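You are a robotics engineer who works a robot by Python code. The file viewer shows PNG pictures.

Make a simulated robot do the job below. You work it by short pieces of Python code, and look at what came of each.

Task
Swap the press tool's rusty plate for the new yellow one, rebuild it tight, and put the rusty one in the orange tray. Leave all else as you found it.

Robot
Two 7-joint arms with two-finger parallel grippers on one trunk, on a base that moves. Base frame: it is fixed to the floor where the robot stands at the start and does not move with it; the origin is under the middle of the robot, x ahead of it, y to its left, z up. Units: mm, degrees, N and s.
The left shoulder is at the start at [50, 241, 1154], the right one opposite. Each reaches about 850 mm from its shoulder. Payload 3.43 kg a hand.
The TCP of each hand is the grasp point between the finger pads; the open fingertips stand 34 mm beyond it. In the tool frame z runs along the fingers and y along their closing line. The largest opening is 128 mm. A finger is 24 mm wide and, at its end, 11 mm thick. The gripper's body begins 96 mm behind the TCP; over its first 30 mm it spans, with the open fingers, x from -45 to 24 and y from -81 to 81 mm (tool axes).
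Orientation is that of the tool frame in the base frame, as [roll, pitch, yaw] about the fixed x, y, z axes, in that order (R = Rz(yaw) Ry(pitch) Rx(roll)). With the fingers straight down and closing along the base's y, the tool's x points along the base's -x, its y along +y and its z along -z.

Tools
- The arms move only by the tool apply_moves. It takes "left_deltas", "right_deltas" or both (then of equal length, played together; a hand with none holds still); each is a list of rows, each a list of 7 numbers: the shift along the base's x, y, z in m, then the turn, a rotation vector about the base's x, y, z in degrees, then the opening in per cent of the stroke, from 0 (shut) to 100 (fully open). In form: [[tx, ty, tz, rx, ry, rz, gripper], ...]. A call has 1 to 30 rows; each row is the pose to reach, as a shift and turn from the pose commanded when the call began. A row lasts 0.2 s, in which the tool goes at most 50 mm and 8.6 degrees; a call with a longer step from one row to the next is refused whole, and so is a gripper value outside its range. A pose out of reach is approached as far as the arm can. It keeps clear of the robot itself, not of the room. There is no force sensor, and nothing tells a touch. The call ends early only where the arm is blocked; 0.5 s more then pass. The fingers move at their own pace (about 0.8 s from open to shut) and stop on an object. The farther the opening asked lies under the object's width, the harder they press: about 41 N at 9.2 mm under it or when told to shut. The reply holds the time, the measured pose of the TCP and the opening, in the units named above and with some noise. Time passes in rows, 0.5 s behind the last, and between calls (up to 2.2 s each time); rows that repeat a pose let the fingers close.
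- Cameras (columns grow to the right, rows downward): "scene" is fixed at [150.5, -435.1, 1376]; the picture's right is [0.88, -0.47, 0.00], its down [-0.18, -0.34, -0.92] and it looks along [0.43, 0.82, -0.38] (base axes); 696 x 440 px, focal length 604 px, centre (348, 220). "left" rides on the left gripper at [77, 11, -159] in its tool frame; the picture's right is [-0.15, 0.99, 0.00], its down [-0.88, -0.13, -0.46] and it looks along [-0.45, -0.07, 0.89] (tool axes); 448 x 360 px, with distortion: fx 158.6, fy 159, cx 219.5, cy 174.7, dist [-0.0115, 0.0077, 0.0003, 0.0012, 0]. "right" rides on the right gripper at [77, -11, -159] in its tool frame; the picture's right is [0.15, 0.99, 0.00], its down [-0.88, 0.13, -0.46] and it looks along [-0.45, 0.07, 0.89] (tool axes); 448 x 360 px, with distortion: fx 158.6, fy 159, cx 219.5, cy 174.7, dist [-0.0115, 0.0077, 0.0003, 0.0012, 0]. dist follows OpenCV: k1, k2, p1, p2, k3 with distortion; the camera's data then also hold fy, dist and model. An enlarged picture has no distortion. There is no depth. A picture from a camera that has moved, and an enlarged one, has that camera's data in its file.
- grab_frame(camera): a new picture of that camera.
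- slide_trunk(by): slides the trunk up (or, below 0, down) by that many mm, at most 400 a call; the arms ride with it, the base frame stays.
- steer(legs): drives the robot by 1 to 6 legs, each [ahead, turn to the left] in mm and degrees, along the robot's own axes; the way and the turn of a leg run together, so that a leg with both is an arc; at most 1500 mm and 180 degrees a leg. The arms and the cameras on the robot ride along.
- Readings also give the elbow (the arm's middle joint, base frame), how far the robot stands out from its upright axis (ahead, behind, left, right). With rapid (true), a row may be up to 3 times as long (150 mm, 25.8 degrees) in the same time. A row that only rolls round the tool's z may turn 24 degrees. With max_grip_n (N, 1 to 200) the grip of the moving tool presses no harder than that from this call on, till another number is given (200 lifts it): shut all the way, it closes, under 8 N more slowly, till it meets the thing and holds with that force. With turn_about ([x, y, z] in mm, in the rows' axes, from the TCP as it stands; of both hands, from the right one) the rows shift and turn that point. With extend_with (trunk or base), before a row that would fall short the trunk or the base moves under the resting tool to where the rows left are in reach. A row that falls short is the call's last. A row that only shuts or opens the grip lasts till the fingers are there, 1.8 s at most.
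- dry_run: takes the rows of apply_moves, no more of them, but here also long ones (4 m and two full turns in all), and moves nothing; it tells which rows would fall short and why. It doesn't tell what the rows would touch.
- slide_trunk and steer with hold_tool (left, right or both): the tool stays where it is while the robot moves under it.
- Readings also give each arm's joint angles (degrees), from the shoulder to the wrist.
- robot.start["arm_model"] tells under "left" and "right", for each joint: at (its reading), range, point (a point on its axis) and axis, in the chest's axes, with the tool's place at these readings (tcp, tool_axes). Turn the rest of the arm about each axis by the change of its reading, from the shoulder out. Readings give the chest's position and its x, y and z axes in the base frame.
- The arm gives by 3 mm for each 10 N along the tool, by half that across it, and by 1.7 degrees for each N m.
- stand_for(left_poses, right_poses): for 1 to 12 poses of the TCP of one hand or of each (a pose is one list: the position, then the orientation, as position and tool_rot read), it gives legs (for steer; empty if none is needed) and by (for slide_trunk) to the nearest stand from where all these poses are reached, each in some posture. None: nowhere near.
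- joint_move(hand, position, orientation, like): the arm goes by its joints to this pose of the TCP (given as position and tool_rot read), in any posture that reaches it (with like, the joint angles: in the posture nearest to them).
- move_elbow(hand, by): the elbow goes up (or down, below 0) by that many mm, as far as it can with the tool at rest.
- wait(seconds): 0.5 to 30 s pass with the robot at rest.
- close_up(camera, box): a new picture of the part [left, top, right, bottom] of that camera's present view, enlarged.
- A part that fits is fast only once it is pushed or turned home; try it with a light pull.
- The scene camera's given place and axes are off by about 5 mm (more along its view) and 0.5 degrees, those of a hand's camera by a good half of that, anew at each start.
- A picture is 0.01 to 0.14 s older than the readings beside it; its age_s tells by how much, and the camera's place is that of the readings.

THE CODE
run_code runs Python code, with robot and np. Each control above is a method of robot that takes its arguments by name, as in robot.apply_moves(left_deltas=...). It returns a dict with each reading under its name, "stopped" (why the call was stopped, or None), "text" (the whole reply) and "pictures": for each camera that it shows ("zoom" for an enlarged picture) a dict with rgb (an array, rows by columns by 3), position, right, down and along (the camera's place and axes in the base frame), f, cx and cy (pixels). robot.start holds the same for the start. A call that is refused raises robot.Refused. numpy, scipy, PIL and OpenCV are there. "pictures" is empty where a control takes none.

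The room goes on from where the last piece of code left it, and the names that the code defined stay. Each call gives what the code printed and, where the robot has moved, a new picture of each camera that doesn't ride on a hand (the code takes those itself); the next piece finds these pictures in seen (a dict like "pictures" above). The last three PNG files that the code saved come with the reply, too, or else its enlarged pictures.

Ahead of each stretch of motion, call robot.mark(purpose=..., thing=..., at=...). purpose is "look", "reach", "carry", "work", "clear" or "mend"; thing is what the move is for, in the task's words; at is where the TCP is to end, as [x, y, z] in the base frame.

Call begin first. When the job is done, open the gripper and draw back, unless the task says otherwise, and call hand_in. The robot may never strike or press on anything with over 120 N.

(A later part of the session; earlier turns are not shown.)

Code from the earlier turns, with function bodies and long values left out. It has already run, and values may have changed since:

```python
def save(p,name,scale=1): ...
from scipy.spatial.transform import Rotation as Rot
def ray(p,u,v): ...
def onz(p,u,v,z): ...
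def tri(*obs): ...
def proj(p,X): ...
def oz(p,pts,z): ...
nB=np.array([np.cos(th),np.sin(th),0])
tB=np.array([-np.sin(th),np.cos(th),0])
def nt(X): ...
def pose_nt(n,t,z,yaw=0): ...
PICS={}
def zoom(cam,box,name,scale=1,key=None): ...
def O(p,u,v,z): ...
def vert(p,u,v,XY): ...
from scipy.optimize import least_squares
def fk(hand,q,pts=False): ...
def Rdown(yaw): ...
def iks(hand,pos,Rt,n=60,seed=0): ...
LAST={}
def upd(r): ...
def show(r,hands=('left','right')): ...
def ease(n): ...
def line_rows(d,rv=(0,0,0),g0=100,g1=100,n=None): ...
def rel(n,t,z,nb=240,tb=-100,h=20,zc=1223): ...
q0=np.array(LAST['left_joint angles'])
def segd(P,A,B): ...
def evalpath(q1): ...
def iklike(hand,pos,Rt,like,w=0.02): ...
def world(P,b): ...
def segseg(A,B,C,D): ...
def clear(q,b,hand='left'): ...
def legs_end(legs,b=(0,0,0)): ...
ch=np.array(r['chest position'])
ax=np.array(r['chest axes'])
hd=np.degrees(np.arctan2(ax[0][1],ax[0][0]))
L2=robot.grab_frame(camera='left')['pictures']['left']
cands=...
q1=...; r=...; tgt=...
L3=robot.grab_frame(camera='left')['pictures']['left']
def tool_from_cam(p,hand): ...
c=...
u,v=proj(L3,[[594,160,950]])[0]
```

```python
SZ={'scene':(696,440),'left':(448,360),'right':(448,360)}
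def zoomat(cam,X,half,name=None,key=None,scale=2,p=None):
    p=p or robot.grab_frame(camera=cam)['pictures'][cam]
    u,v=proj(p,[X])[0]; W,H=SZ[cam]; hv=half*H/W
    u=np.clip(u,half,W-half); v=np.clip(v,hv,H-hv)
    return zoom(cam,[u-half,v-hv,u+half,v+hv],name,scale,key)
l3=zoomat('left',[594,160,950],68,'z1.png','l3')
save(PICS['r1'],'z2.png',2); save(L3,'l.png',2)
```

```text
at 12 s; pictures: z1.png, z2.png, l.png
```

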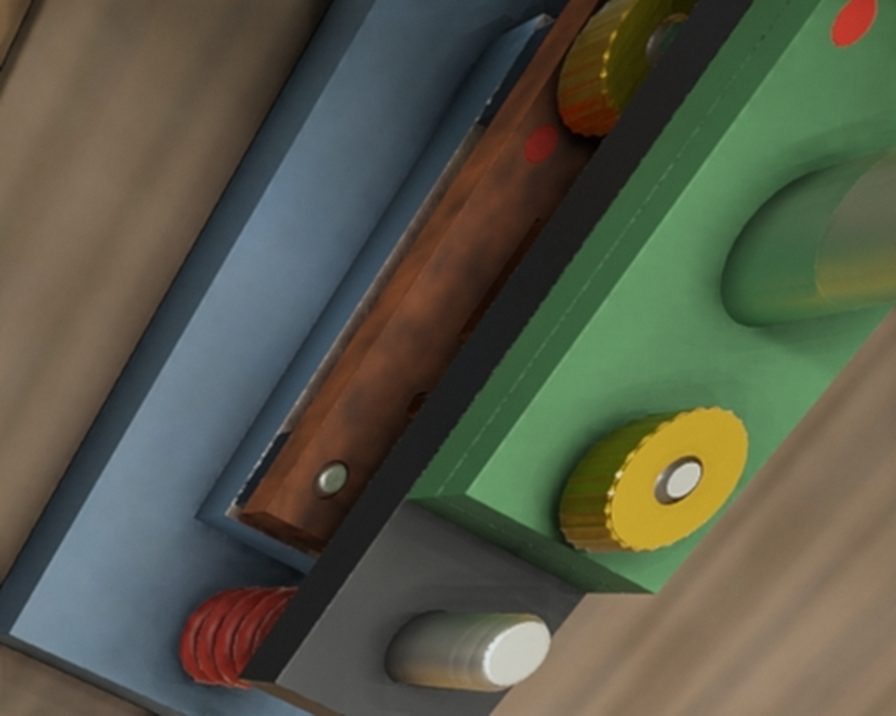

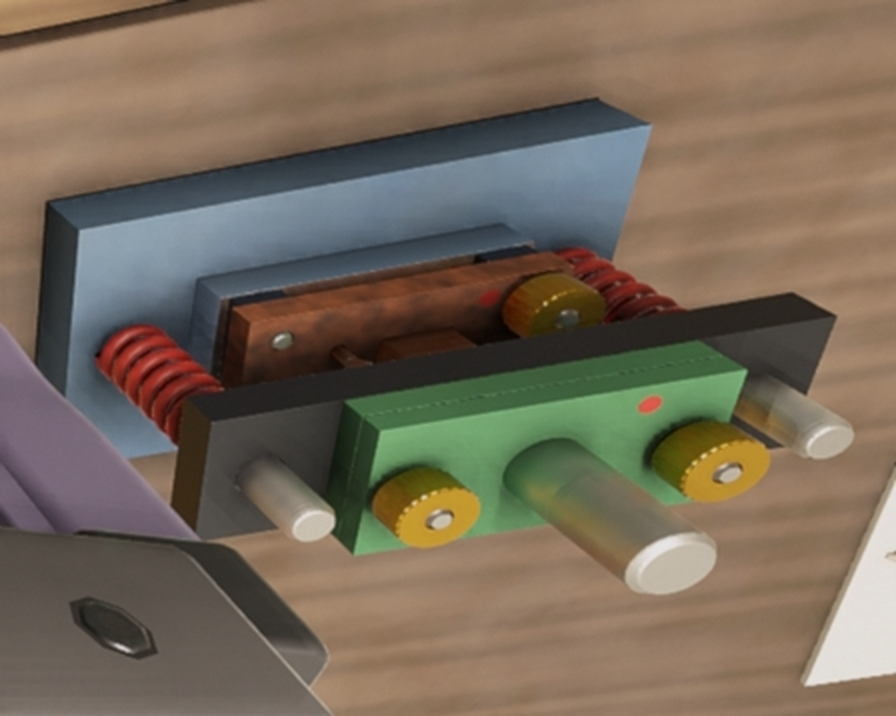

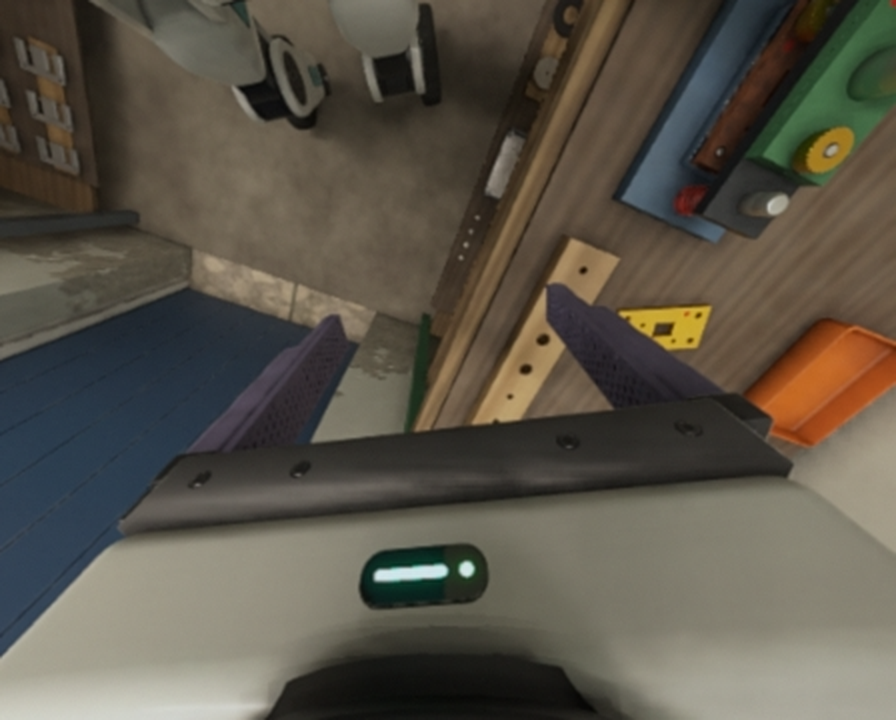

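```python
d=(np.array([365,-50,-90])-np.array([365,180,-120]))@ax
rows=line_rows(d,(0,0,-20),100,45)
print(robot.dry_run(left_deltas=rows)['text'])
robot.mark(purpose='reach',thing='top of the press tool',at=[575,175,1133])
r=upd(robot.apply_moves(left_deltas=rows)); show(r,['left'])
if r['stopped'] is None:
    r=upd(robot.steer(legs=[[205,80.4]])); print(r['text'])
L4=robot.grab_frame(camera='left')['pictures']['left']; PICS['L4']=L4; save(L4,'l.png',2)
R4=robot.grab_frame(camera='right')['pictures']['right']; PICS['R4']=R4; save(R4,'r.png',2)
l4=zoomat('left',[594,160,970],68,'z1.png','l4')
```

```text
every row is in reach
t 13.8 stopped None
left [321.5, -298.3, 1133.8] [-179.9, 0.0, 120.3] gap 57.7 q [117.1, 5.2, -92.2, 92.3, 117.0, -89.2, 66.6]
clock: 23.4
left_position: [574.6, 31.9, 1133.1]
left_tool_rot: [-179.9, 0.0, -179.2]
left_finger_gap: 57.7
left_joint angles: [117.0, 5.3, -92.1, 92.3, 116.9, -89.3, 66.5]
left_elbow: [436.0, 301.5, 1361.9]
right_position: [726.8, -198.1, 1175.1]
right_tool_rot: [-180.0, 0.0, -159.4]
right_finger_gap: 128.0
right_joint angles: [119.3, 58.9, -93.4, 98.9, -71.1, 108.8, -137.3]
right_elbow: [583.5, -441.7, 1309.2]
trunk travel left (down, up): [-394.0, 7.0]
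robot x, y, heading: [215.9, -45.8, 20.5]
stands out: [474.0, 280.0, 303.0, 559.0]
chest position: [217.9, -49.3, 1222.9]
chest axes: [[0.9363, 0.3513, -0.0003], [-0.3513, 0.9363, -0.0002], [0.0002, 0.0003, 1.0]]
stopped in leg 1: the robot was blocked; the commanded pose is now the measured one
at 23 s; pictures: scene, l.png, r.png, z1.png
```

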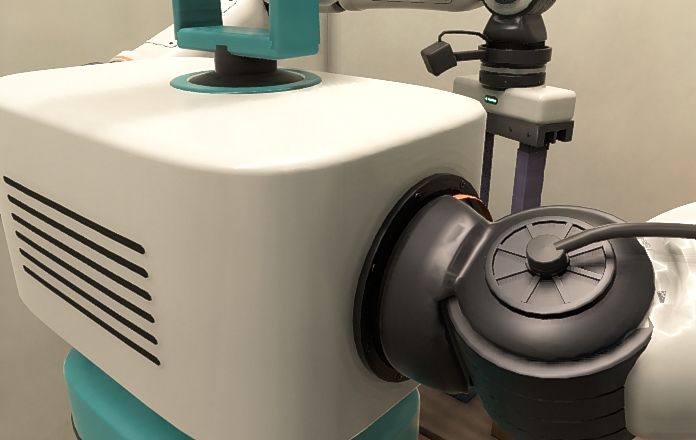

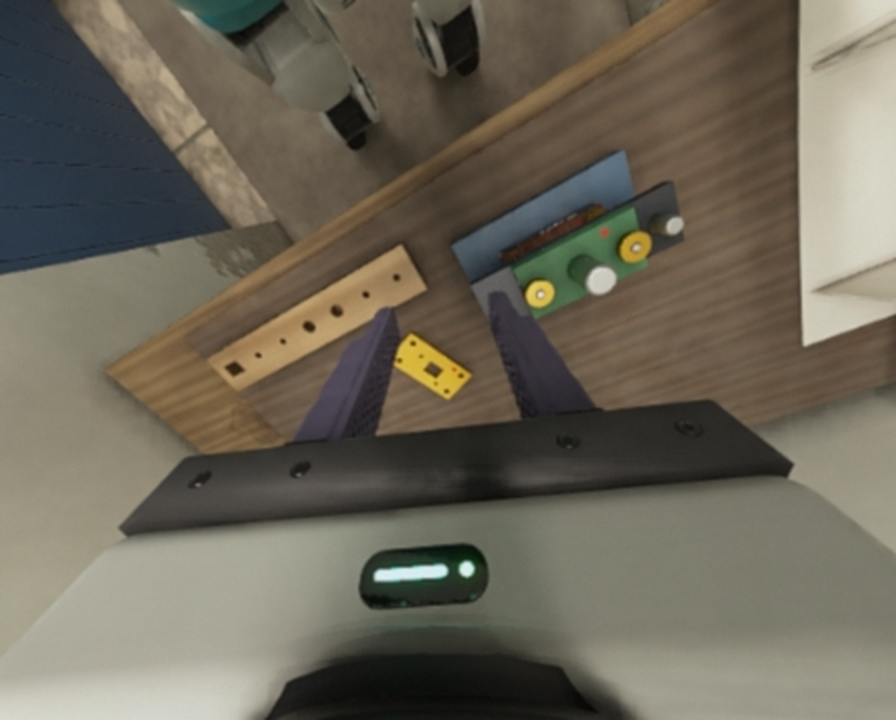

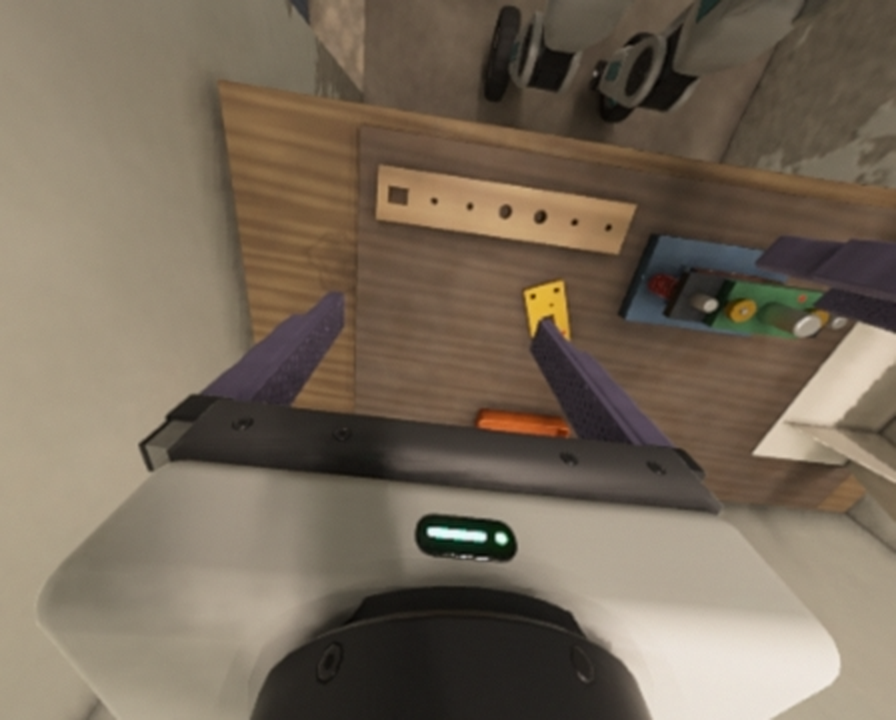

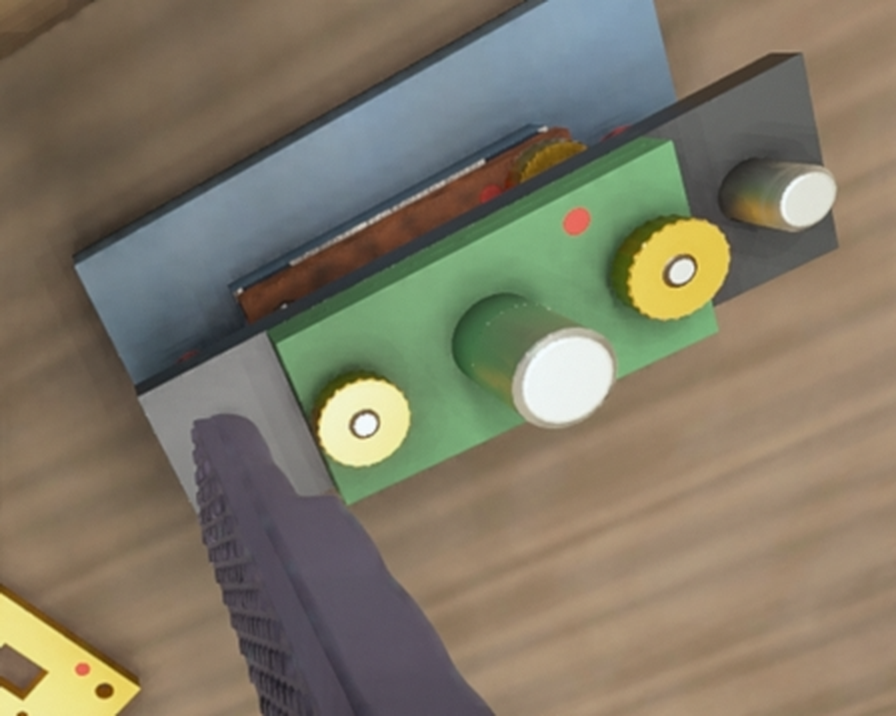

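```python
np.set_printoptions(precision=1,suppress=True,linewidth=160)
ch=np.array(LAST['chest position']); ax=np.array(LAST['chest axes']); hd=np.degrees(np.arctan2(ax[0][1],ax[0][0])); print(nt(ch),hd)
def Rm(e): return Rot.from_euler('xyz',e,degrees=True).as_matrix()
def W(n,t,z): return n*nB+t*tB+np.array([0,0,z])
def dry_as_if(hand,poses,turn):
    Rz=Rot.from_euler('z',-turn,degrees=True).as_matrix(); p0=np.array(LAST[hand+'_position']); R0_=Rm(LAST[hand+'_tool_rot']); rows=[]
    for X,R in poses:
        X2=ch+Rz@(X-ch); R2=Rz@R
        rows.append([*((X2-p0)/1000),*Rot.from_matrix(R2@R0_.T).as_rotvec(degrees=True),50])
    return robot.dry_run(**{hand+'_deltas':[[float(v) for v in r] for r in rows]})['text'][:170]
tilt=lambda a: Rot.from_rotvec(-tB*a,degrees=True).as_matrix()
for turn in (18,22,26,30,35):
    print(turn,'L',dry_as_if('left',[(W(613,-58,1130),Rdown(20.5)),(W(613,-58,1028),Rdown(20.5))],turn))
    for a in (0,6,12):
        print('   R tilt',a,dry_as_if('right',[(W(800,-265,1000),Rdown(110.5)),(W(938,-265,960),tilt(a)@Rdown(110.5)),(W(938,-265,904),tilt(a)@Rdown(110.5))],turn))
```

```text
[ 186.8 -122.5 1222.9] 20.566103816354026
18 L every row is in reach
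   R tilt 0 right hand would fall short: row 1, 2, 3 (row 1: joint 7 at its end (1 is at the shoulder); short by 119.0 mm and 41.0 degrees; no clear posture reaches the last pose fro
   R tilt 6 right hand would fall short: row 1, 2, 3 (row 1: joint 7 at its end (1 is at the shoulder); short by 119.0 mm and 41.0 degrees; the last pose is in reach with the trunk m
   R tilt 12 right hand would fall short: row 1, 2, 3 (row 1: joint 7 at its end (1 is at the shoulder); short by 119.0 mm and 41.0 degrees; another posture of the arm reaches the las
22 L every row is in reach
   R tilt 0 right hand would fall short: row 1, 2, 3 (row 1: joint 7 at its end (1 is at the shoulder); short by 114.0 mm and 38.0 degrees; no clear posture reaches the last pose fro
   R tilt 6 right hand would fall short: row 1, 2, 3 (row 1: joint 7 at its end (1 is at the shoulder); short by 114.0 mm and 38.0 degrees; another posture of the arm reaches the las
   R tilt 12 right hand would fall short: row 1, 2, 3 (row 1: joint 7 at its end (1 is at the shoulder); short by 114.0 mm and 38.0 degrees; another posture of the arm reaches the las
26 L every row is in reach
   R tilt 0 right hand would fall short: row 1, 2, 3 (row 1: joint 7 at its end (1 is at the shoulder); short by 113.0 mm and 36.0 degrees; another posture of the arm reaches the las
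   R tilt 6 right hand would fall short: row 1, 2, 3 (row 1: joint 7 at its end (1 is at the shoulder); short by 113.0 mm and 36.0 degrees; another posture of the arm reaches the las
   R tilt 12 right hand would fall short: row 1, 2, 3 (row 1: joint 7 at its end (1 is at the shoulder); short by 113.0 mm and 36.0 degrees; another posture of the arm reaches the las
30 L left hand would fall short: row 1 (row 1: the arm would meet the robot's body; short by 6.0 mm and 1.0 degrees; another posture of the arm reaches the last pose; with ext
   R tilt 0 right hand would fall short: row 1, 2, 3 (row 1: joint 7 at its end (1 is at the shoulder); short by 117.0 mm and 34.0 degrees; another posture of the arm reaches the las
   R tilt 6 right hand would fall short: row 1, 2, 3 (row 1: joint 7 at its end (1 is at the shoulder); short by 117.0 mm and 34.0 degrees; another posture of the arm reaches the las
   R tilt 12 right hand would fall short: row 1, 2, 3 (row 1: joint 7 at its end (1 is at the shoulder); short by 117.0 mm and 34.0 degrees; another posture of the arm reaches the las
35 L left hand would fall short: row 1, 2 (row 1: the arm would meet the robot's body; short by 37.0 mm and 4.0 degrees; no clear posture reaches the last pose from here; it d
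   R tilt 0 right hand would fall short: row 1, 2, 3 (row 1: joint 7 at its end (1 is at the shoulder); short by 125.0 mm and 30.0 degrees; another posture of the arm reaches the las
   R tilt 6 right hand would fall short: row 1, 2, 3 (row 1: joint 7 at its end (1 is at the shoulder); short by 125.0 mm and 30.0 degrees; another posture of the arm reaches the las
   R tilt 12 right hand would fall short: row 1, 2, 3 (row 1: joint 7 at its end (1 is at the shoulder); short by 125.0 mm and 30.0 degrees; another posture of the arm reaches the las
at 23 s; pictures: scene
```

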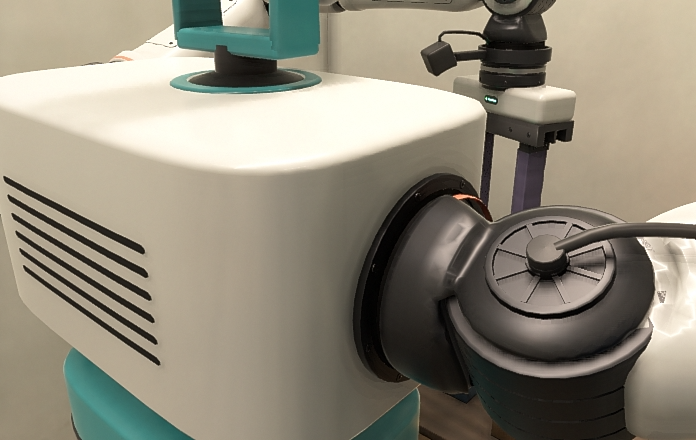

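```python
for turn in (22,25):
    for a in (0,4,8):
        print(turn,'R tilt',a,dry_as_if('right',[(W(750,-265,1020),Rdown(-20)),(W(800,-265,1000),Rdown(-69.5)),(W(938,-265,960),tilt(a)@Rdown(-69.5)),(W(938,-265,904),tilt(a)@Rdown(-69.5))],turn))
    for n_,t_ in ((597,-14),(631,-102)):
        print(turn,'nut',dry_as_if('right',[(W(650,-265,1020),Rdown(-20)),(W(650,-265,1020),Rdown(-69.5)),(W(n_,t_,1040),Rdown(-69.5)),(W(n_,t_,955),Rdown(-69.5))],turn))
s4=PICS['s4'];s5=PICS['s5']; save(s5,'z1.png',2)
r4=zoomat('right',W(613,-70,950),75,'z2.png','r4')
```

```text
22 R tilt 0 right hand would fall short: row 3, 4 (row 3: the arm is stretched; short by 7.0 mm and 0.0 degrees; no clear posture reaches the last pose from here; it does with the ba
22 R tilt 4 every row is in reach
22 R tilt 8 every row is in reach
22 nut right hand would fall short: row 3, 4 (row 3: the arm would meet the other arm; short by 63.0 mm and 0.0 degrees; another posture of the arm reaches the last pose; with e
22 nut every row is in reach
25 R tilt 0 every row is in reach
25 R tilt 4 every row is in reach
25 R tilt 8 every row is in reach
25 nut right hand would fall short: row 3, 4 (row 3: the arm would meet the other arm; short by 42.0 mm and 0.0 degrees; another posture of the arm reaches the last pose; with e
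25 nut every row is in reach
at 23 s; pictures: scene, z1.png, z2.png
```

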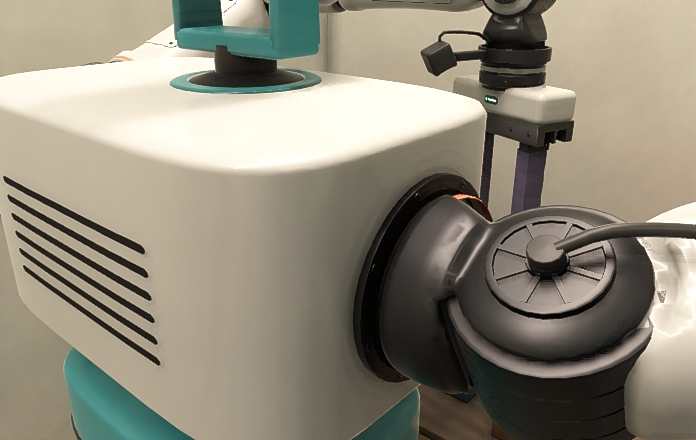

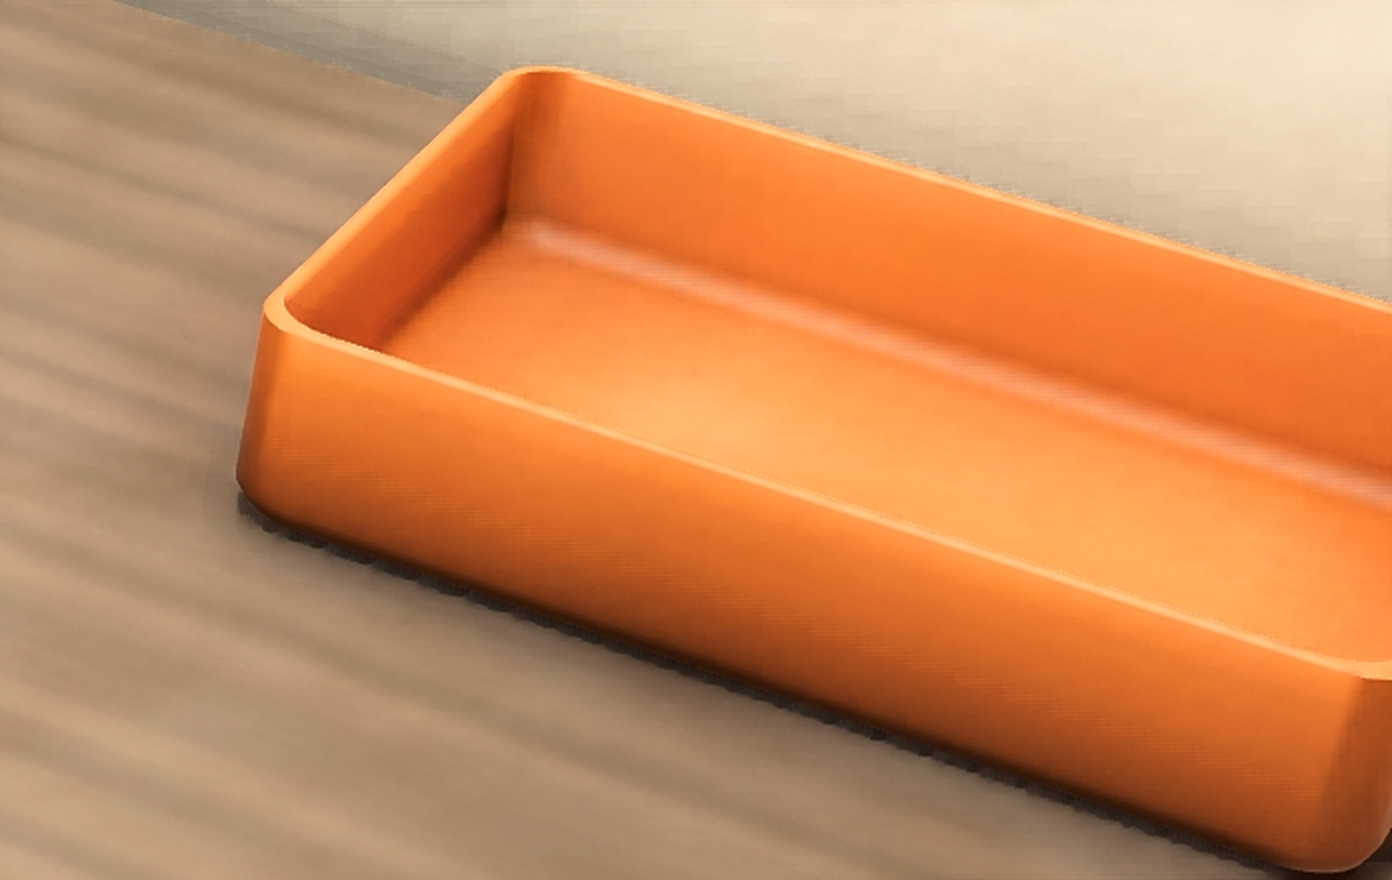

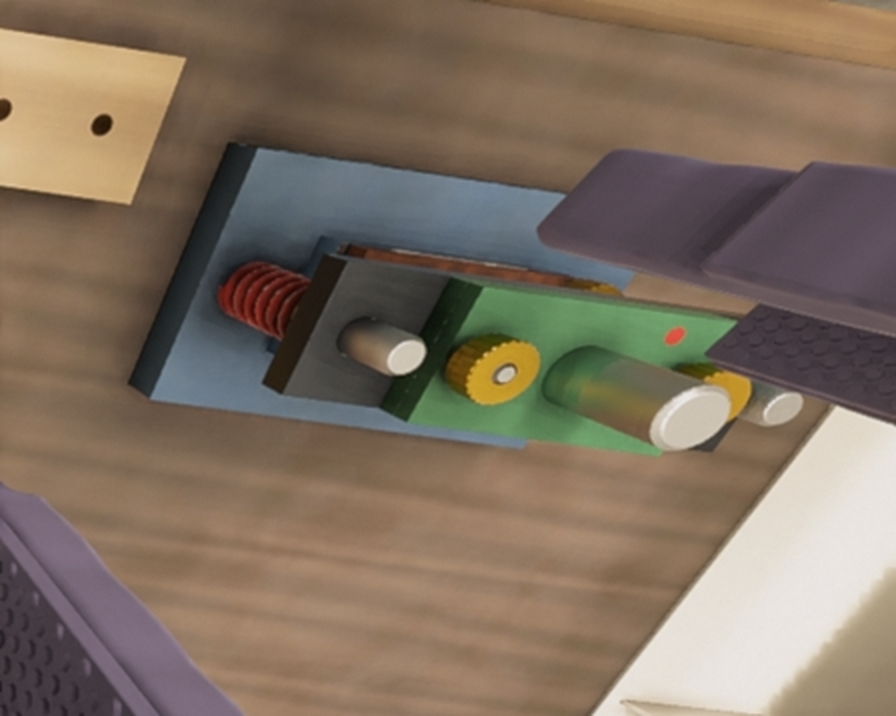

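```python
def ask(lp,rp):
    kw={}
    if lp: kw['left_poses']=lp
    if rp: kw['right_poses']=rp
    r=robot.stand_for(**kw)
    if r.get('legs') is None: print(None); return
    b=legs_end(r['legs'],(ch[0],ch[1],hd)); print(r['legs'],r['by'],'-> n,t',nt([b[0],b[1],0])[:2],'rel heading',round(b[2]-20.5,1))
tray=[pose_nt(938,-265,904,-90)]
ask(None,tray)
ask(None,[pose_nt(900,-265,904,-90)])
ask([pose_nt(613,-58,1030)],[pose_nt(920,-265,904,-90)])
ask([pose_nt(613,-58,1030)],[pose_nt(880,-265,904,-90)])
ask([pose_nt(613,-58,1030)],[pose_nt(850,-300,904,-90)])
ask([pose_nt(830,120,1000)],[pose_nt(830,-363,904,-90)])
ask([pose_nt(860,120,1000)],[pose_nt(860,-363,904,-90)])
ask([pose_nt(800,220,1100)],[pose_nt(800,-263,904,-90)])
print(robot.dry_run(right_deltas=[[*((W(938,-265,904)-np.array(LAST['right_position']))/1000),0,0,-60,50]])['text'])
```

```text
None
[[0.0, 45.0], [-106.1, 0.0], [0.0, 15.0]] -100.0 -> n,t [ 111.9 -197.6] rel heading 60.1
None
None
None
None
None
None
right hand would fall short: row 1 (row 1: the arm is stretched; short by 130.0 mm and 17.0 degrees; no clear posture reaches the last pose from here; it does with the base 200.0 mm ahead and 0.0 to the left; with extend_with the robot looks for a place from which the rows are in reach)
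at 23 s; pictures: scene
```

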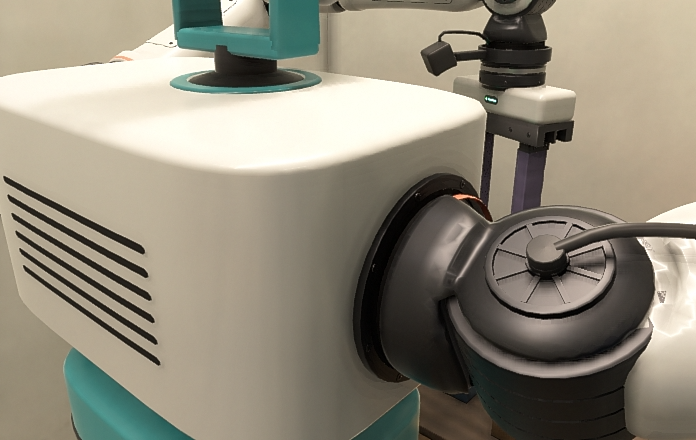

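```python
robot.mark(purpose='reach',thing='top of the press tool',at=[512,170,1133])
r=upd(robot.steer(legs=[[-4,24]])); print(r['text'])
L5=robot.grab_frame(camera='left')['pictures']['left']; PICS['L5']=L5; save(L5,'l.png',2)
R5=robot.grab_frame(camera='right')['pictures']['right']; PICS['R5']=R5
l5=zoomat('left',[594,160,970],68,'z1.png','l5')
r5=zoomat('right',W(613,-70,950),75,'z2.png','r5')
```

```text
clock: 25.4
left_position: [508.3, 169.9, 1133.4]
left_tool_rot: [-179.9, 0.1, -155.2]
left_finger_gap: 57.7
left_joint angles: [117.0, 5.3, -92.1, 92.2, 116.9, -89.3, 66.5]
left_elbow: [274.8, 356.3, 1361.5]
right_position: [739.3, 19.9, 1175.5]
right_tool_rot: [-179.9, 0.0, -135.6]
right_finger_gap: 128.0
right_joint angles: [119.2, 58.9, -93.3, 98.9, -71.1, 108.8, -137.3]
right_elbow: [708.4, -262.3, 1309.5]
trunk travel left (down, up): [-394.0, 7.0]
robot x, y, heading: [216.7, -51.4, 44.6]
stands out: [473.0, 280.0, 303.0, 559.0]
chest position: [213.2, -50.6, 1223.8]
chest axes: [[0.7128, 0.7013, -0.0001], [-0.7013, 0.7128, -0.0003], [-0.0001, 0.0003, 1.0]]
at 25 s; pictures: scene, l.png, z1.png, z2.png
```

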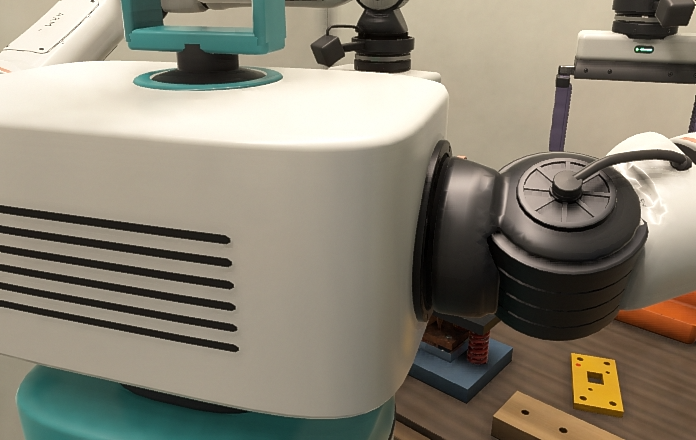

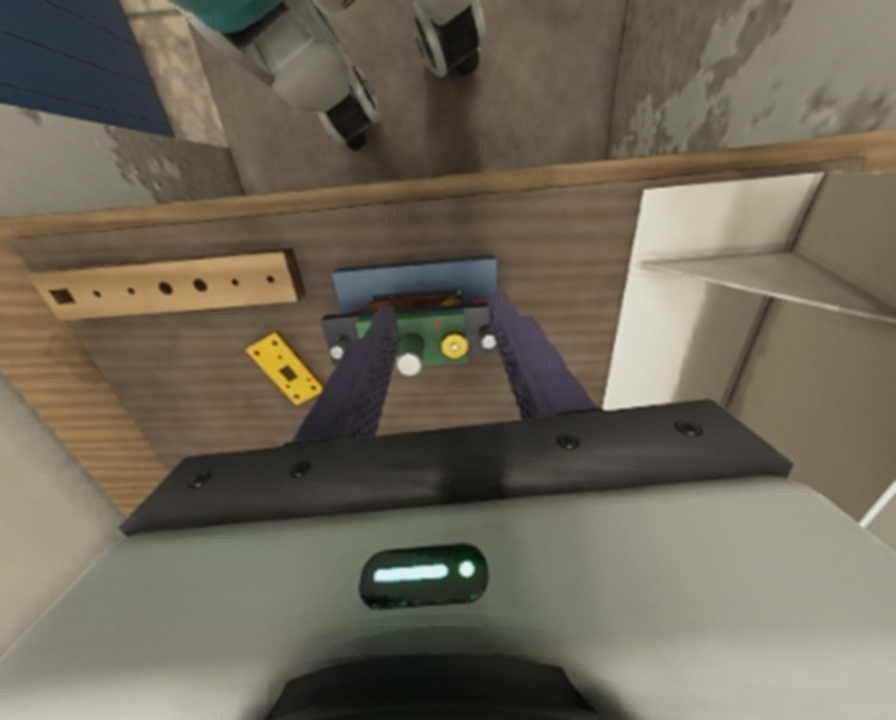

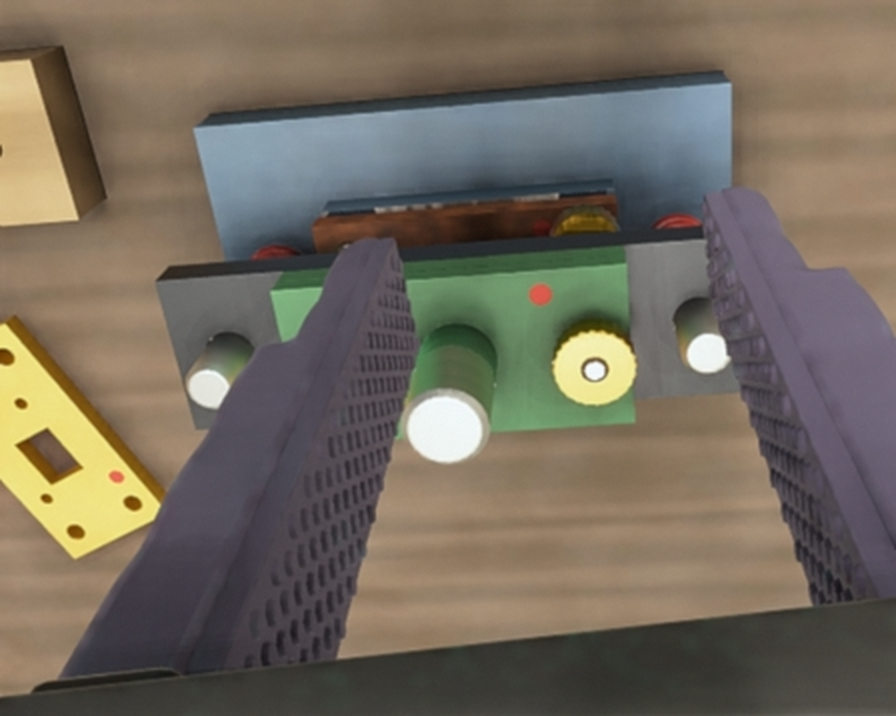

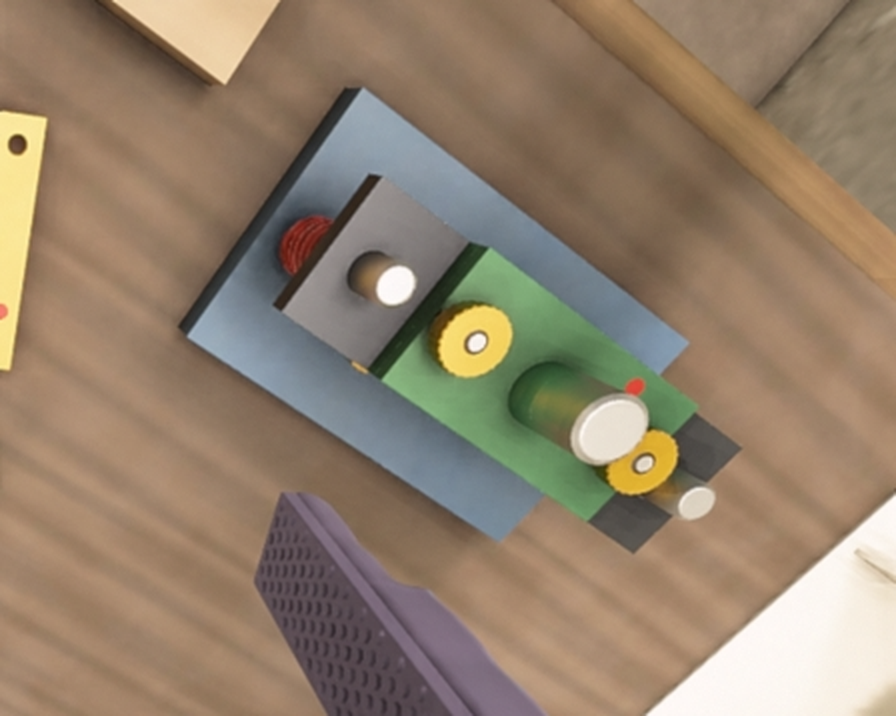

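```python
f1=zoom('right',[135,130,205,186],'z1.png',2,'f1')
f2=zoom('right',[240,140,310,196],'z2.png',2,'f2')
f3=zoom('left',[180,125,265,193],'z3.png',2,'f3')
def toolpose(hand,r=None):
    r=r or LAST; return np.array(r[hand+'_position']),Rm(r[hand+'_tool_rot'])
for z_,hand,g,s in ((f1,'right',64,-1),(f2,'right',64,1),(f3,'left',28.85,-1),(f3,'left',28.85,1)):
    T,R=toolpose(hand); print(hand,s,2*proj(z_,[T+R@[x,s*g,34] for x in (12,-12)]).ravel())
```

```text
right -1 [453.9 173.4 452.2 397.9]
right 1 [374.7 225.5 310.  432.8]
left -1 [172.8 320.6 212.2 494.5]
left 1 [642.8 254.4 658.9 434.9]
at 25 s; pictures: z1.png, z2.png, z3.png
```

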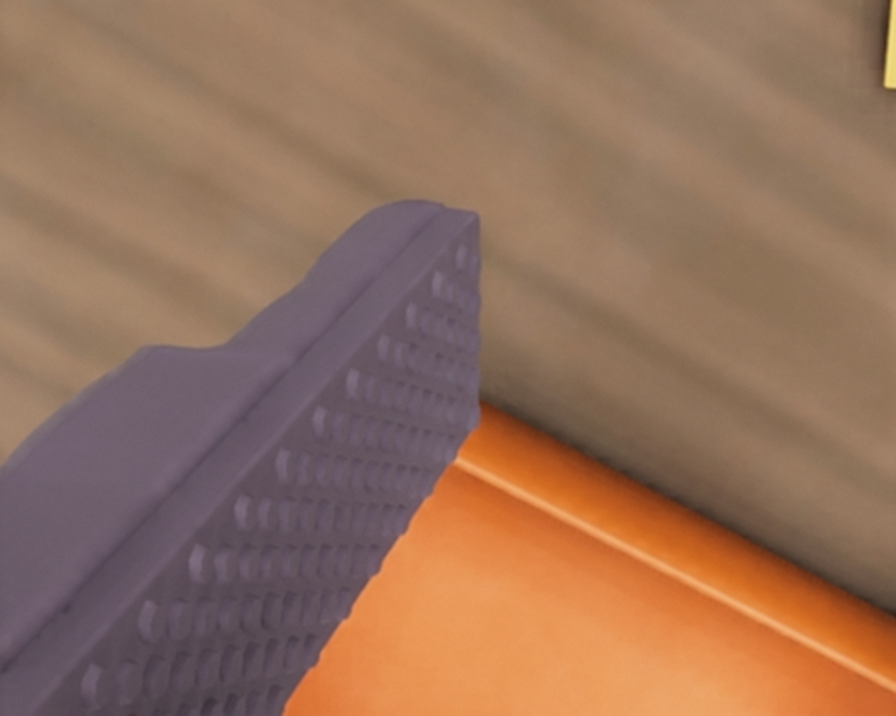

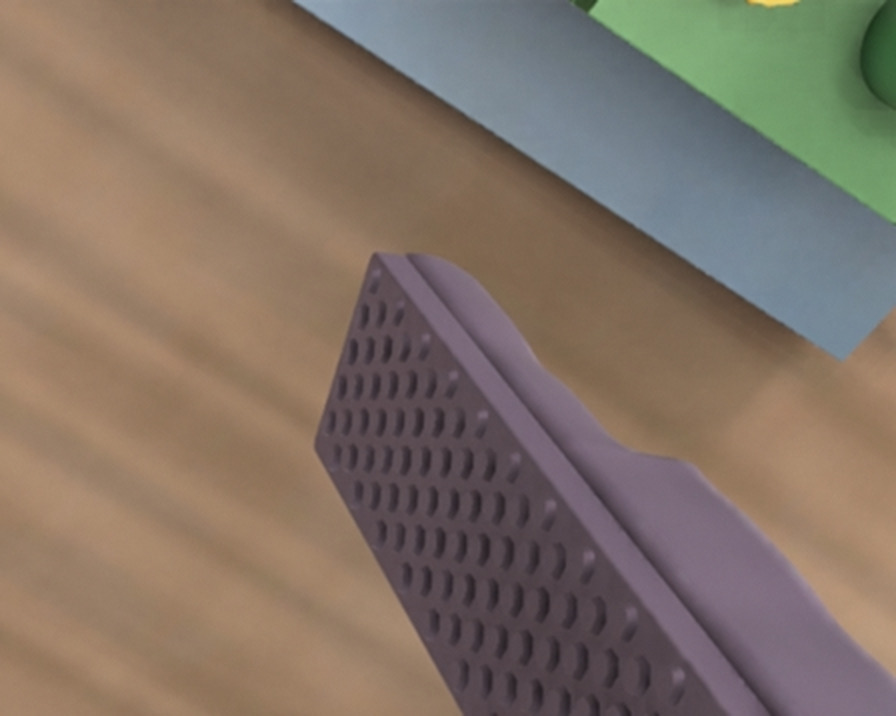

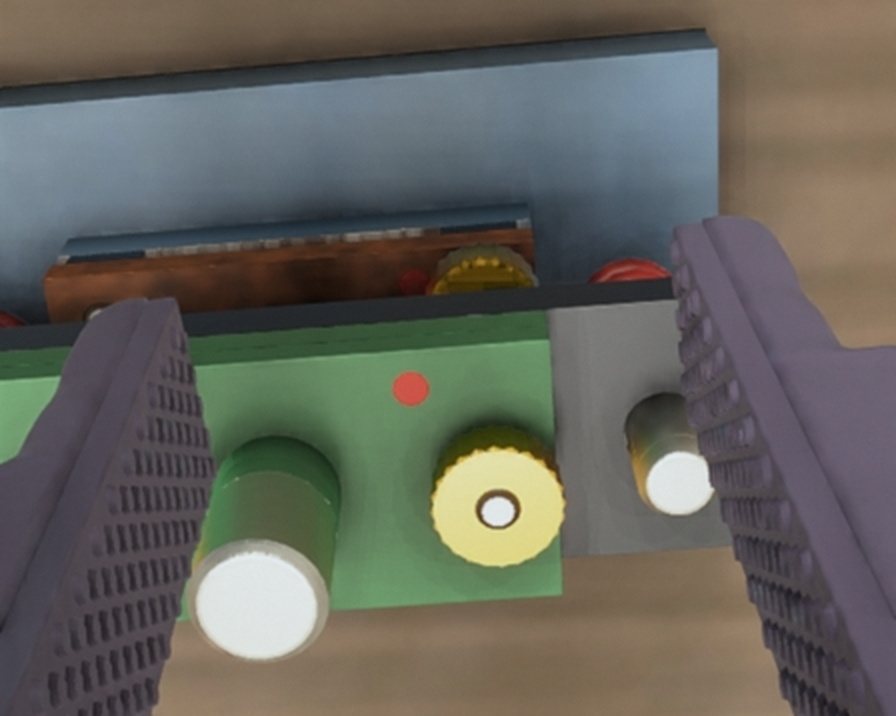

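```python
def orth(M):
    U,_,V=np.linalg.svd(M); return U@V
MOUNT={'left':(np.array([77,11,-159.]),orth(np.array([[-.147,.989,0],[-.8805,-.131,-.4555],[-.4505,-.067,.890]]).T)),
       'right':(np.array([77,-11,-159.]),orth(np.array([[.147,.989,0],[-.8805,.131,-.4555],[-.4505,.067,.890]]).T))}
def campose(p): return np.array(p['position'],float),orth(np.array([p['right'],p['down'],p['along']]).T)
def tcp_of(p,hand):
    c,Rc=campose(p); m,Rmn=MOUNT[hand]; Rt=Rc@Rmn.T; return c-Rt@m,Rt
OBS={
's1':('scene',dict(bFL=(248,487),bFR=(897,795),bKR=(1139,576),kFL=(335,202),kFR=(982,458),kKR=(1097,367),gFL=(461,196),gFR=(831,337),gKR=(948,256),pL=(457,102),pR=(981,293),nL=(565,121),nR=(852,224),sh=(711,61),gd=(564,217),dw=(795,513),rd=(555,424),stA=(517,347),rFR=(814,553),mFR=(892,874),mFL=(246,556))),
's4':('scene',dict(yFL=(324,93),yKL=(835,175),yKR=(937,781),yFR=(358,677),yA=(427.5,165.5),yB=(741.5,217.5),yC=(464.5,625),yD=(812,688),yd=(406,234))),
'lA':('left',dict(bFL=(417,137),bKL=(664,508),kFL=(457,421),kKL=(591,609),gFL=(272,549),pL=(439,628),gd=(183,629))),
'rA':('right',dict(bFL=(529,93),kFL=(717,386),gFL=(550,470),pL=(688,584))),
'r1':('right',dict(bFR=(79,229),bFL=(651,125),kFR=(211,421),kFL=(836,317),gFR=(380,430),gFL=(747,369),gKR=(354,555),pR=(314,524),pL=(828,441),nR=(440,521),nL=(729,473),sh=(675,564),gd=(651,404),dw=(282,342),rd=(489,299),stA=(569,321))),
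'l3':('left',dict(bFR=(11,634),kFR=(273,682),gFR=(467,495),gKR=(654,593),pR=(517,651),nR=(684,479),gd=(854,21),dw=(333,479),rd=(541,144))),
'l4':('left',dict(bFR=(75,264),kFR=(138,397),kFL=(802,53),kKL=(838,246),gFR=(274,345),gFL=(672,141),gKL=(718,330),gKR=(347,504),pL=(809,197),nL=(681,270),nR=(365,424),sh=(568,380),gd=(577,221),yd=(83,669),yA=(104,690),yFL=(140,687))),
'r4':('right',dict(bFR=(256,149),bKR=(151,400),kFR=(347,259),kKR=(283,393),gFR=(483,286),gKR=(408,421),pR=(406,357),pL=(781,408),nR=(506,374),sh=(694,418),gd=(675,335))),
'l5':('left',dict(bFR=(195,127),bFL=(731,82),kFR=(158,281),gFR=(272,290),gFL=(626,262),gKL=(635,422),pR=(207,389),nL=(595,370),sh=(446,429),gd=(540,294),yd=(117,477),yA=(133,503),yB=(76,531),yKL=(77,559))),
'r5':('right',dict(bFR=(362,88),bKR=(187,335),bFL=(689,342),bKL=(501,542),kFR=(382,177),kKR=(282,310),kFL=(742,448),kKL=(634,553),gFR=(490,249),gKR=(382,380),gFL=(698,409),pR=(396,285),pL=(696,502),nR=(477,342),nL=(644,464),sh=(611,430),gd=(635,386),yC=(17,144),yFR=(47,118),yFL=(10,370))),
}
FOBS=[('f1','right',-1,128,(479,210),(478,418)),('f2','right',1,128,(375,251),(313,446)),('f3','left',-1,57.7,(177,296),None),('f3','left',1,57.7,(672,228),None)]
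PAR0=dict(cx=594,cy=160,yaw=21,zm=866,zb=888,bw=60,bl=101,zk=967,kw=28,kl=98,zg=982,gw=28,gl=56,zp=990,pl=80,zn=996,nl=44,zs=1027,gdx=-20,gdy=29,zr=918,zd=921,zst=932,hx=17.5,hy=44,yx=747,yy=-7,yyaw=-45,yt=10,hw=11.5,rec=.5,ztip=34,pw=28,plen=56)
def land(P):
    Lm={}
    def T(x,y,z,c=(P['cx'],P['cy']),a=np.radians(P['yaw'])): return np.array([c[0]+x*np.cos(a)-y*np.sin(a),c[1]+x*np.sin(a)+y*np.cos(a),z])
    Y=lambda x,y: T(x,y,P['zm']+P['yt'],(P['yx'],P['yy']),np.radians(P['yyaw']))
    for a,sx in (('F',-1),('K',1)):
        for b,sy in (('L',1),('R',-1)):
            Lm['b'+a+b]=T(sx*P['bw'],sy*P['bl'],P['zb']); Lm['m'+a+b]=T(sx*P['bw'],sy*P['bl'],P['zm']); Lm['k'+a+b]=T(sx*P['kw'],sy*P['kl'],P['zk']); Lm['g'+a+b]=T(sx*P['gw'],sy*P['gl'],P['zg'])
            Lm['r'+a+b]=T(sx*P['pw'],sy*P['plen'],P['zr']); Lm['y'+a+b]=Y(sx*P['pw'],sy*P['plen'])
    for b,sy in (('L',1),('R',-1)): Lm['p'+b]=T(0,sy*P['pl'],P['zp']); Lm['n'+b]=T(0,sy*P['nl'],P['zn'])
    Lm.update(sh=T(0,0,P['zs']),gd=T(P['gdx'],P['gdy'],P['zg']),rd=T(P['gdx'],P['gdy'],P['zr']),dw=T(-P['hx'],-P['hy'],P['zd']),dw2=T(P['hx'],P['hy'],P['zd']),stA=T(-P['hx'],P['hy'],P['zst']),stB=T(P['hx'],-P['hy'],P['zst']))
    Lm.update(yA=Y(-P['hx'],P['hy']),yB=Y(P['hx'],P['hy']),yC=Y(-P['hx'],-P['hy']),yD=Y(P['hx'],-P['hy']),yd=Y(P['gdx'],P['gdy']))
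    return Lm
def corr(p,e,n=None):
    c,Rc=campose(p); c=c+Rc@e[:3]; Rc=Rc@Rot.from_rotvec(e[3:],degrees=True).as_matrix()
    if n is not None: c=c+n[:3]; Rc=Rot.from_rotvec(n[3:],degrees=True).as_matrix()@Rc
    q=dict(p); q.update(position=c,right=Rc[:,0],down=Rc[:,1],along=Rc[:,2]); return q
def BA(sig_pose=0.6,verbose=True):
    global PAR,CE,LM
    keys=list(PAR0); hk=[k for k in OBS if OBS[k][0]!='scene']; n0=len(keys)
    def un(x): return dict(zip(keys,x[:n0])),dict(zip(('scene','left','right'),x[n0:n0+18].reshape(3,6))),dict(zip(hk,x[n0+18:].reshape(-1,6)))
    def f(x,det=False):
        P,E,N=un(x); Lm=land(P); res=[]; D={}
        for k,(cam,o) in OBS.items():
            q=corr(PICS[k],E[cam],N.get(k)); e=(2*proj(q,[Lm[n] for n in o])-np.array(list(o.values()))); res.append(e.ravel()/1.2); D[k]=dict(zip(o,e))
        for k,h,s,g,a,b in FOBS:
            T,R=tcp_of(PICS[k],h); q=corr(PICS[k],E[h])
            for uv,sx in ((a,1),(b,-1)):
                if uv: e=2*proj(q,[T+R@[sx*P['hw'],s*(g/2+P['rec']),P['ztip']]])[0]-uv; res.append(e/3); D.setdefault(k,{})[(s,sx)]=e
        res+= [E['scene']/[5,5,8,.5,.5,.5],E['left']/[3,3,4,.3,.3,.3],E['right']/[3,3,4,.3,.3,.3]]+[N[k]/([sig_pose]*3+[.05]*3) for k in hk]
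        res.append([(P['hw']-11.5)/.7,(P['rec']-.5)/.5,(P['ztip']-34)/.5,(P['yt']-10)/.3]); res.append((x[:n0]-np.array(list(PAR0.values())))/30)
        return D if det else np.concatenate(res)
    s=least_squares(f,np.r_[list(PAR0.values()),np.zeros(18+6*len(hk))],loss='soft_l1',f_scale=2)
    PAR,CE,N=un(s.x); LM=land(PAR); sd=np.sqrt(np.diag(np.linalg.inv(s.jac.T@s.jac)))
    if verbose:
        print('cost',s.cost,len(s.fun)); print({k:(round(float(PAR[k]),2),round(float(sd[i]),2)) for i,k in enumerate(keys)})
        for k in CE: print(k,np.round(CE[k],2).tolist())
        for k in N: print(k,np.round(N[k],2).tolist())
        for k,d in f(s.x,True).items(): print(k,{n:np.round(e,1).tolist() for n,e in d.items() if np.abs(e).max()>2.5})
BA()
```

```text
cost 76.25149097619617 370
{'cx': (585.18, 0.51), 'cy': (159.88, 0.43), 'yaw': (21.05, 0.08), 'zm': (879.67, 1.36), 'zb': (901.65, 1.34), 'bw': (59.61, 0.14), 'bl': (99.96, 0.17), 'zk': (975.86, 1.28), 'kw': (27.55, 0.11), 'kl': (97.01, 0.16), 'zg': (992.01, 1.27), 'gw': (27.55, 0.1), 'gl': (54.99, 0.11), 'zp': (1000.92, 1.28), 'pl': (78.18, 0.15), 'zn': (1007.03, 1.27), 'nl': (43.02, 0.12), 'zs': (1036.88, 1.26), 'gdx': (-19.91, 0.1), 'gdy': (28.16, 0.12), 'zr': (931.97, 1.32), 'zd': (933.07, 1.33), 'zst': (947.22, 1.34), 'hx': (17.01, 0.07), 'hy': (43.14, 0.13), 'yx': (733.78, 0.65), 'yy': (-4.84, 0.54), 'yyaw': (-44.98, 0.12), 'yt': (10.07, 0.25), 'hw': (11.64, 0.17), 'rec': (0.53, 0.29), 'ztip': (34.03, 0.49), 'pw': (27.96, 0.08), 'plen': (55.12, 0.16)}
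scene [-4.85, 0.57, 6.34, 0.51, -0.06, -0.06]
left [-0.57, 1.12, 6.09, -0.13, -0.38, -0.17]
right [-1.84, -0.18, -6.61, 0.07, -0.01, 0.31]
lA [-0.41, 0.14, 0.09, 0.02, 0.02, 0.0]
rA [0.03, 0.27, 0.21, 0.01, -0.01, 0.0]
r1 [0.47, -0.16, 0.41, 0.01, -0.02, -0.01]
l3 [-0.52, -0.01, -0.34, -0.0, 0.02, 0.02]
l4 [-0.06, 0.08, -0.52, -0.01, -0.02, 0.03]
r4 [0.25, 0.73, 0.49, 0.05, 0.01, -0.01]
l5 [0.17, -0.27, 0.36, -0.02, 0.0, -0.06]
r5 [0.09, -0.93, -0.88, -0.07, -0.03, 0.0]
s1 {'gKR': [0.9, -3.0]}
s4 {}
lA {}
rA {}
r1 {}
l3 {'kFR': [3.2, 0.4]}
l4 {}
r4 {'kFR': [0.7, 2.9]}
l5 {}
r5 {}
f1 {}
f2 {}
f3 {}
at 25 s; pictures: none, as the robot has not moved
```

```python
np.set_printoptions(precision=2,suppress=True,linewidth=160)
def yaw_of(R): return np.degrees(np.arctan2(-R[1,0],-R[0,0]))
def tilt_of(R): return Rot.from_matrix(R@Rdown(yaw_of(R)).T).as_rotvec(degrees=True)[:2]
CMD={}
for h,k in (('left','L5'),('right','R5')):
    T,R=tcp_of(PICS[k],h); T2,R2=toolpose(h); print(h,T,yaw_of(R),tilt_of(R),'|',T2,yaw_of(R2),tilt_of(R2))
    CMD[h]=dict(p=(T+T2)/2,yaw=(yaw_of(R)+yaw_of(R2))/2,g=45. if h=='left' else 100.)
def gp(mm): return mm/1.28
LOG=[]
def rows_of(hand,poses):
    c=CMD[hand]; out=[]
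    for p,y,g in poses: out.append([float(v) for v in (*((np.array(p)-c['p'])/1000),0,0,y-c['yaw'],g)])
    return out
def path(hand,wps,v=26,w=6.0,n=None,start=None,blend=0.35):
    """wps: (pos,yaw,grip) with None = keep; corners are rounded, speed eases in and out"""
    c=start or (CMD[hand]['p'],CMD[hand]['yaw'],CMD[hand]['g']); K=[np.r_[c[0],c[1],c[2]]]
    for p,y,g in wps:
        k=K[-1].copy()
        if p is not None: k[:3]=p
        if y is not None: k[3]=y
        if g is not None: k[4]=g
        K.append(k)
    K=np.array(K); dur=lambda d: max(np.linalg.norm(d[:3])/v,abs(d[3])/w,1e-3)
    D=[K[0]]
    for i in range(1,len(K)-1):
        a,b=dur(K[i]-K[i-1]),dur(K[i+1]-K[i]); m=blend*min(a,b)
        A=K[i]+(K[i-1]-K[i])*m/a; B=K[i]+(K[i+1]-K[i])*m/b
        D+=[(1-s)**2*A+2*s*(1-s)*K[i]+s*s*B for s in np.linspace(0,1,9)]
    D=np.array(D+[K[-1]]); S=np.r_[0,np.cumsum([dur(d) for d in np.diff(D,axis=0)])]
    n=n or int(max(2,np.ceil(S[-1]))); ss=np.arange(1,n+1)/n; ss=(ss-0.5*np.sin(2*np.pi*ss)/(2*np.pi))*S[-1]
    Q=np.array([np.interp(ss,S,D[:,j]) for j in range(5)]).T
    return [(q[:3],q[3],q[4]) for q in Q]
def play(left=None,right=None,dry=False,quiet=False,**kw):
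    P={h:list(p) for h,p in (('left',left),('right',right)) if p}; n=max(len(p) for p in P.values())
    for p in P.values(): p+= [p[-1]]*(n-len(p))
    a={h+'_deltas':rows_of(h,p) for h,p in P.items()}
    if dry: t=robot.dry_run(**a)['text']; print('dry:',t); return t.startswith('every')
    r=upd(robot.apply_moves(**a,**kw))
    for h,p in P.items():
        CMD[h]=dict(p=np.array(p[-1][0],float),yaw=float(p[-1][1]),g=float(p[-1][2]))
    for h in CMD:
        T,R=toolpose(h); dy=(yaw_of(R)-CMD[h]['yaw']+180)%360-180; LOG.append((r['clock'],h,T-CMD[h]['p'],dy,r[h+'_finger_gap']))
        if h in P and not quiet: print(f"t={r['clock']} {h} at {T} err {T-CMD[h]['p']} yaw {CMD[h]['yaw']:.1f} dyaw {dy:.2f} tilt {tilt_of(R)} gap {r[h+'_finger_gap']} q7 {r[h+'_joint angles'][6]}")
    if r['stopped'] or any('short' in k for k in r): print('!!!',r['text'])
    return r
def look(hand,key=None):
    p=robot.grab_frame(camera=hand)['pictures'][hand]; T,R=tcp_of(p,hand)
    print(hand,'pic pose err',T-CMD[hand]['p'],'dyaw',round((yaw_of(R)-CMD[hand]['yaw']+180)%360-180,2),'tilt',tilt_of(R))
    if key: PICS[key]=p
    return p
SH=np.array([PAR['cx'],PAR['cy'],0]); Z=np.array([0,0,1.])
pl=path('left',[(SH+1088*Z,PAR['yaw'],gp(46))])
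if play(left=pl+path('left',[(SH+1041*Z,None,None),(SH+1145*Z,None,None)],start=pl[-1]),dry=True):
    robot.mark(purpose='reach',thing='shank of the press tool',at=[585,160,1041])
    play(left=pl); look('left'); look('right')
    l6=zoomat('left',SH+1000*Z,85,'z1.png','l6')
```

```text
left [ 507.4   169.69 1133.76] 24.856110166835922 [-0.07 -0.22] | [ 508.3  169.9 1133.4] 24.800000000000008 [-0.05 -0.13]
right [ 740.27   20.31 1176.79] 44.452827031353365 [ 0.08 -0.  ] | [ 739.3   19.9 1175.5] 44.40000000000002 [-0.07 -0.07]
dry: every row is in reach
t=27.0 left at [ 584.7  160.1 1087.7] err [-0.48  0.22 -0.3 ] yaw 21.1 dyaw 0.05 tilt [-0.32 -0.01] gap 45.6 q7 55.7
left pic pose err [-0.65  0.5   0.35] dyaw 0.1 tilt [-0.23 -0.16]
right pic pose err [0.6  0.16 0.44] dyaw 0.04 tilt [0.1  0.02]
at 27 s; pictures: scene, z1.png
```

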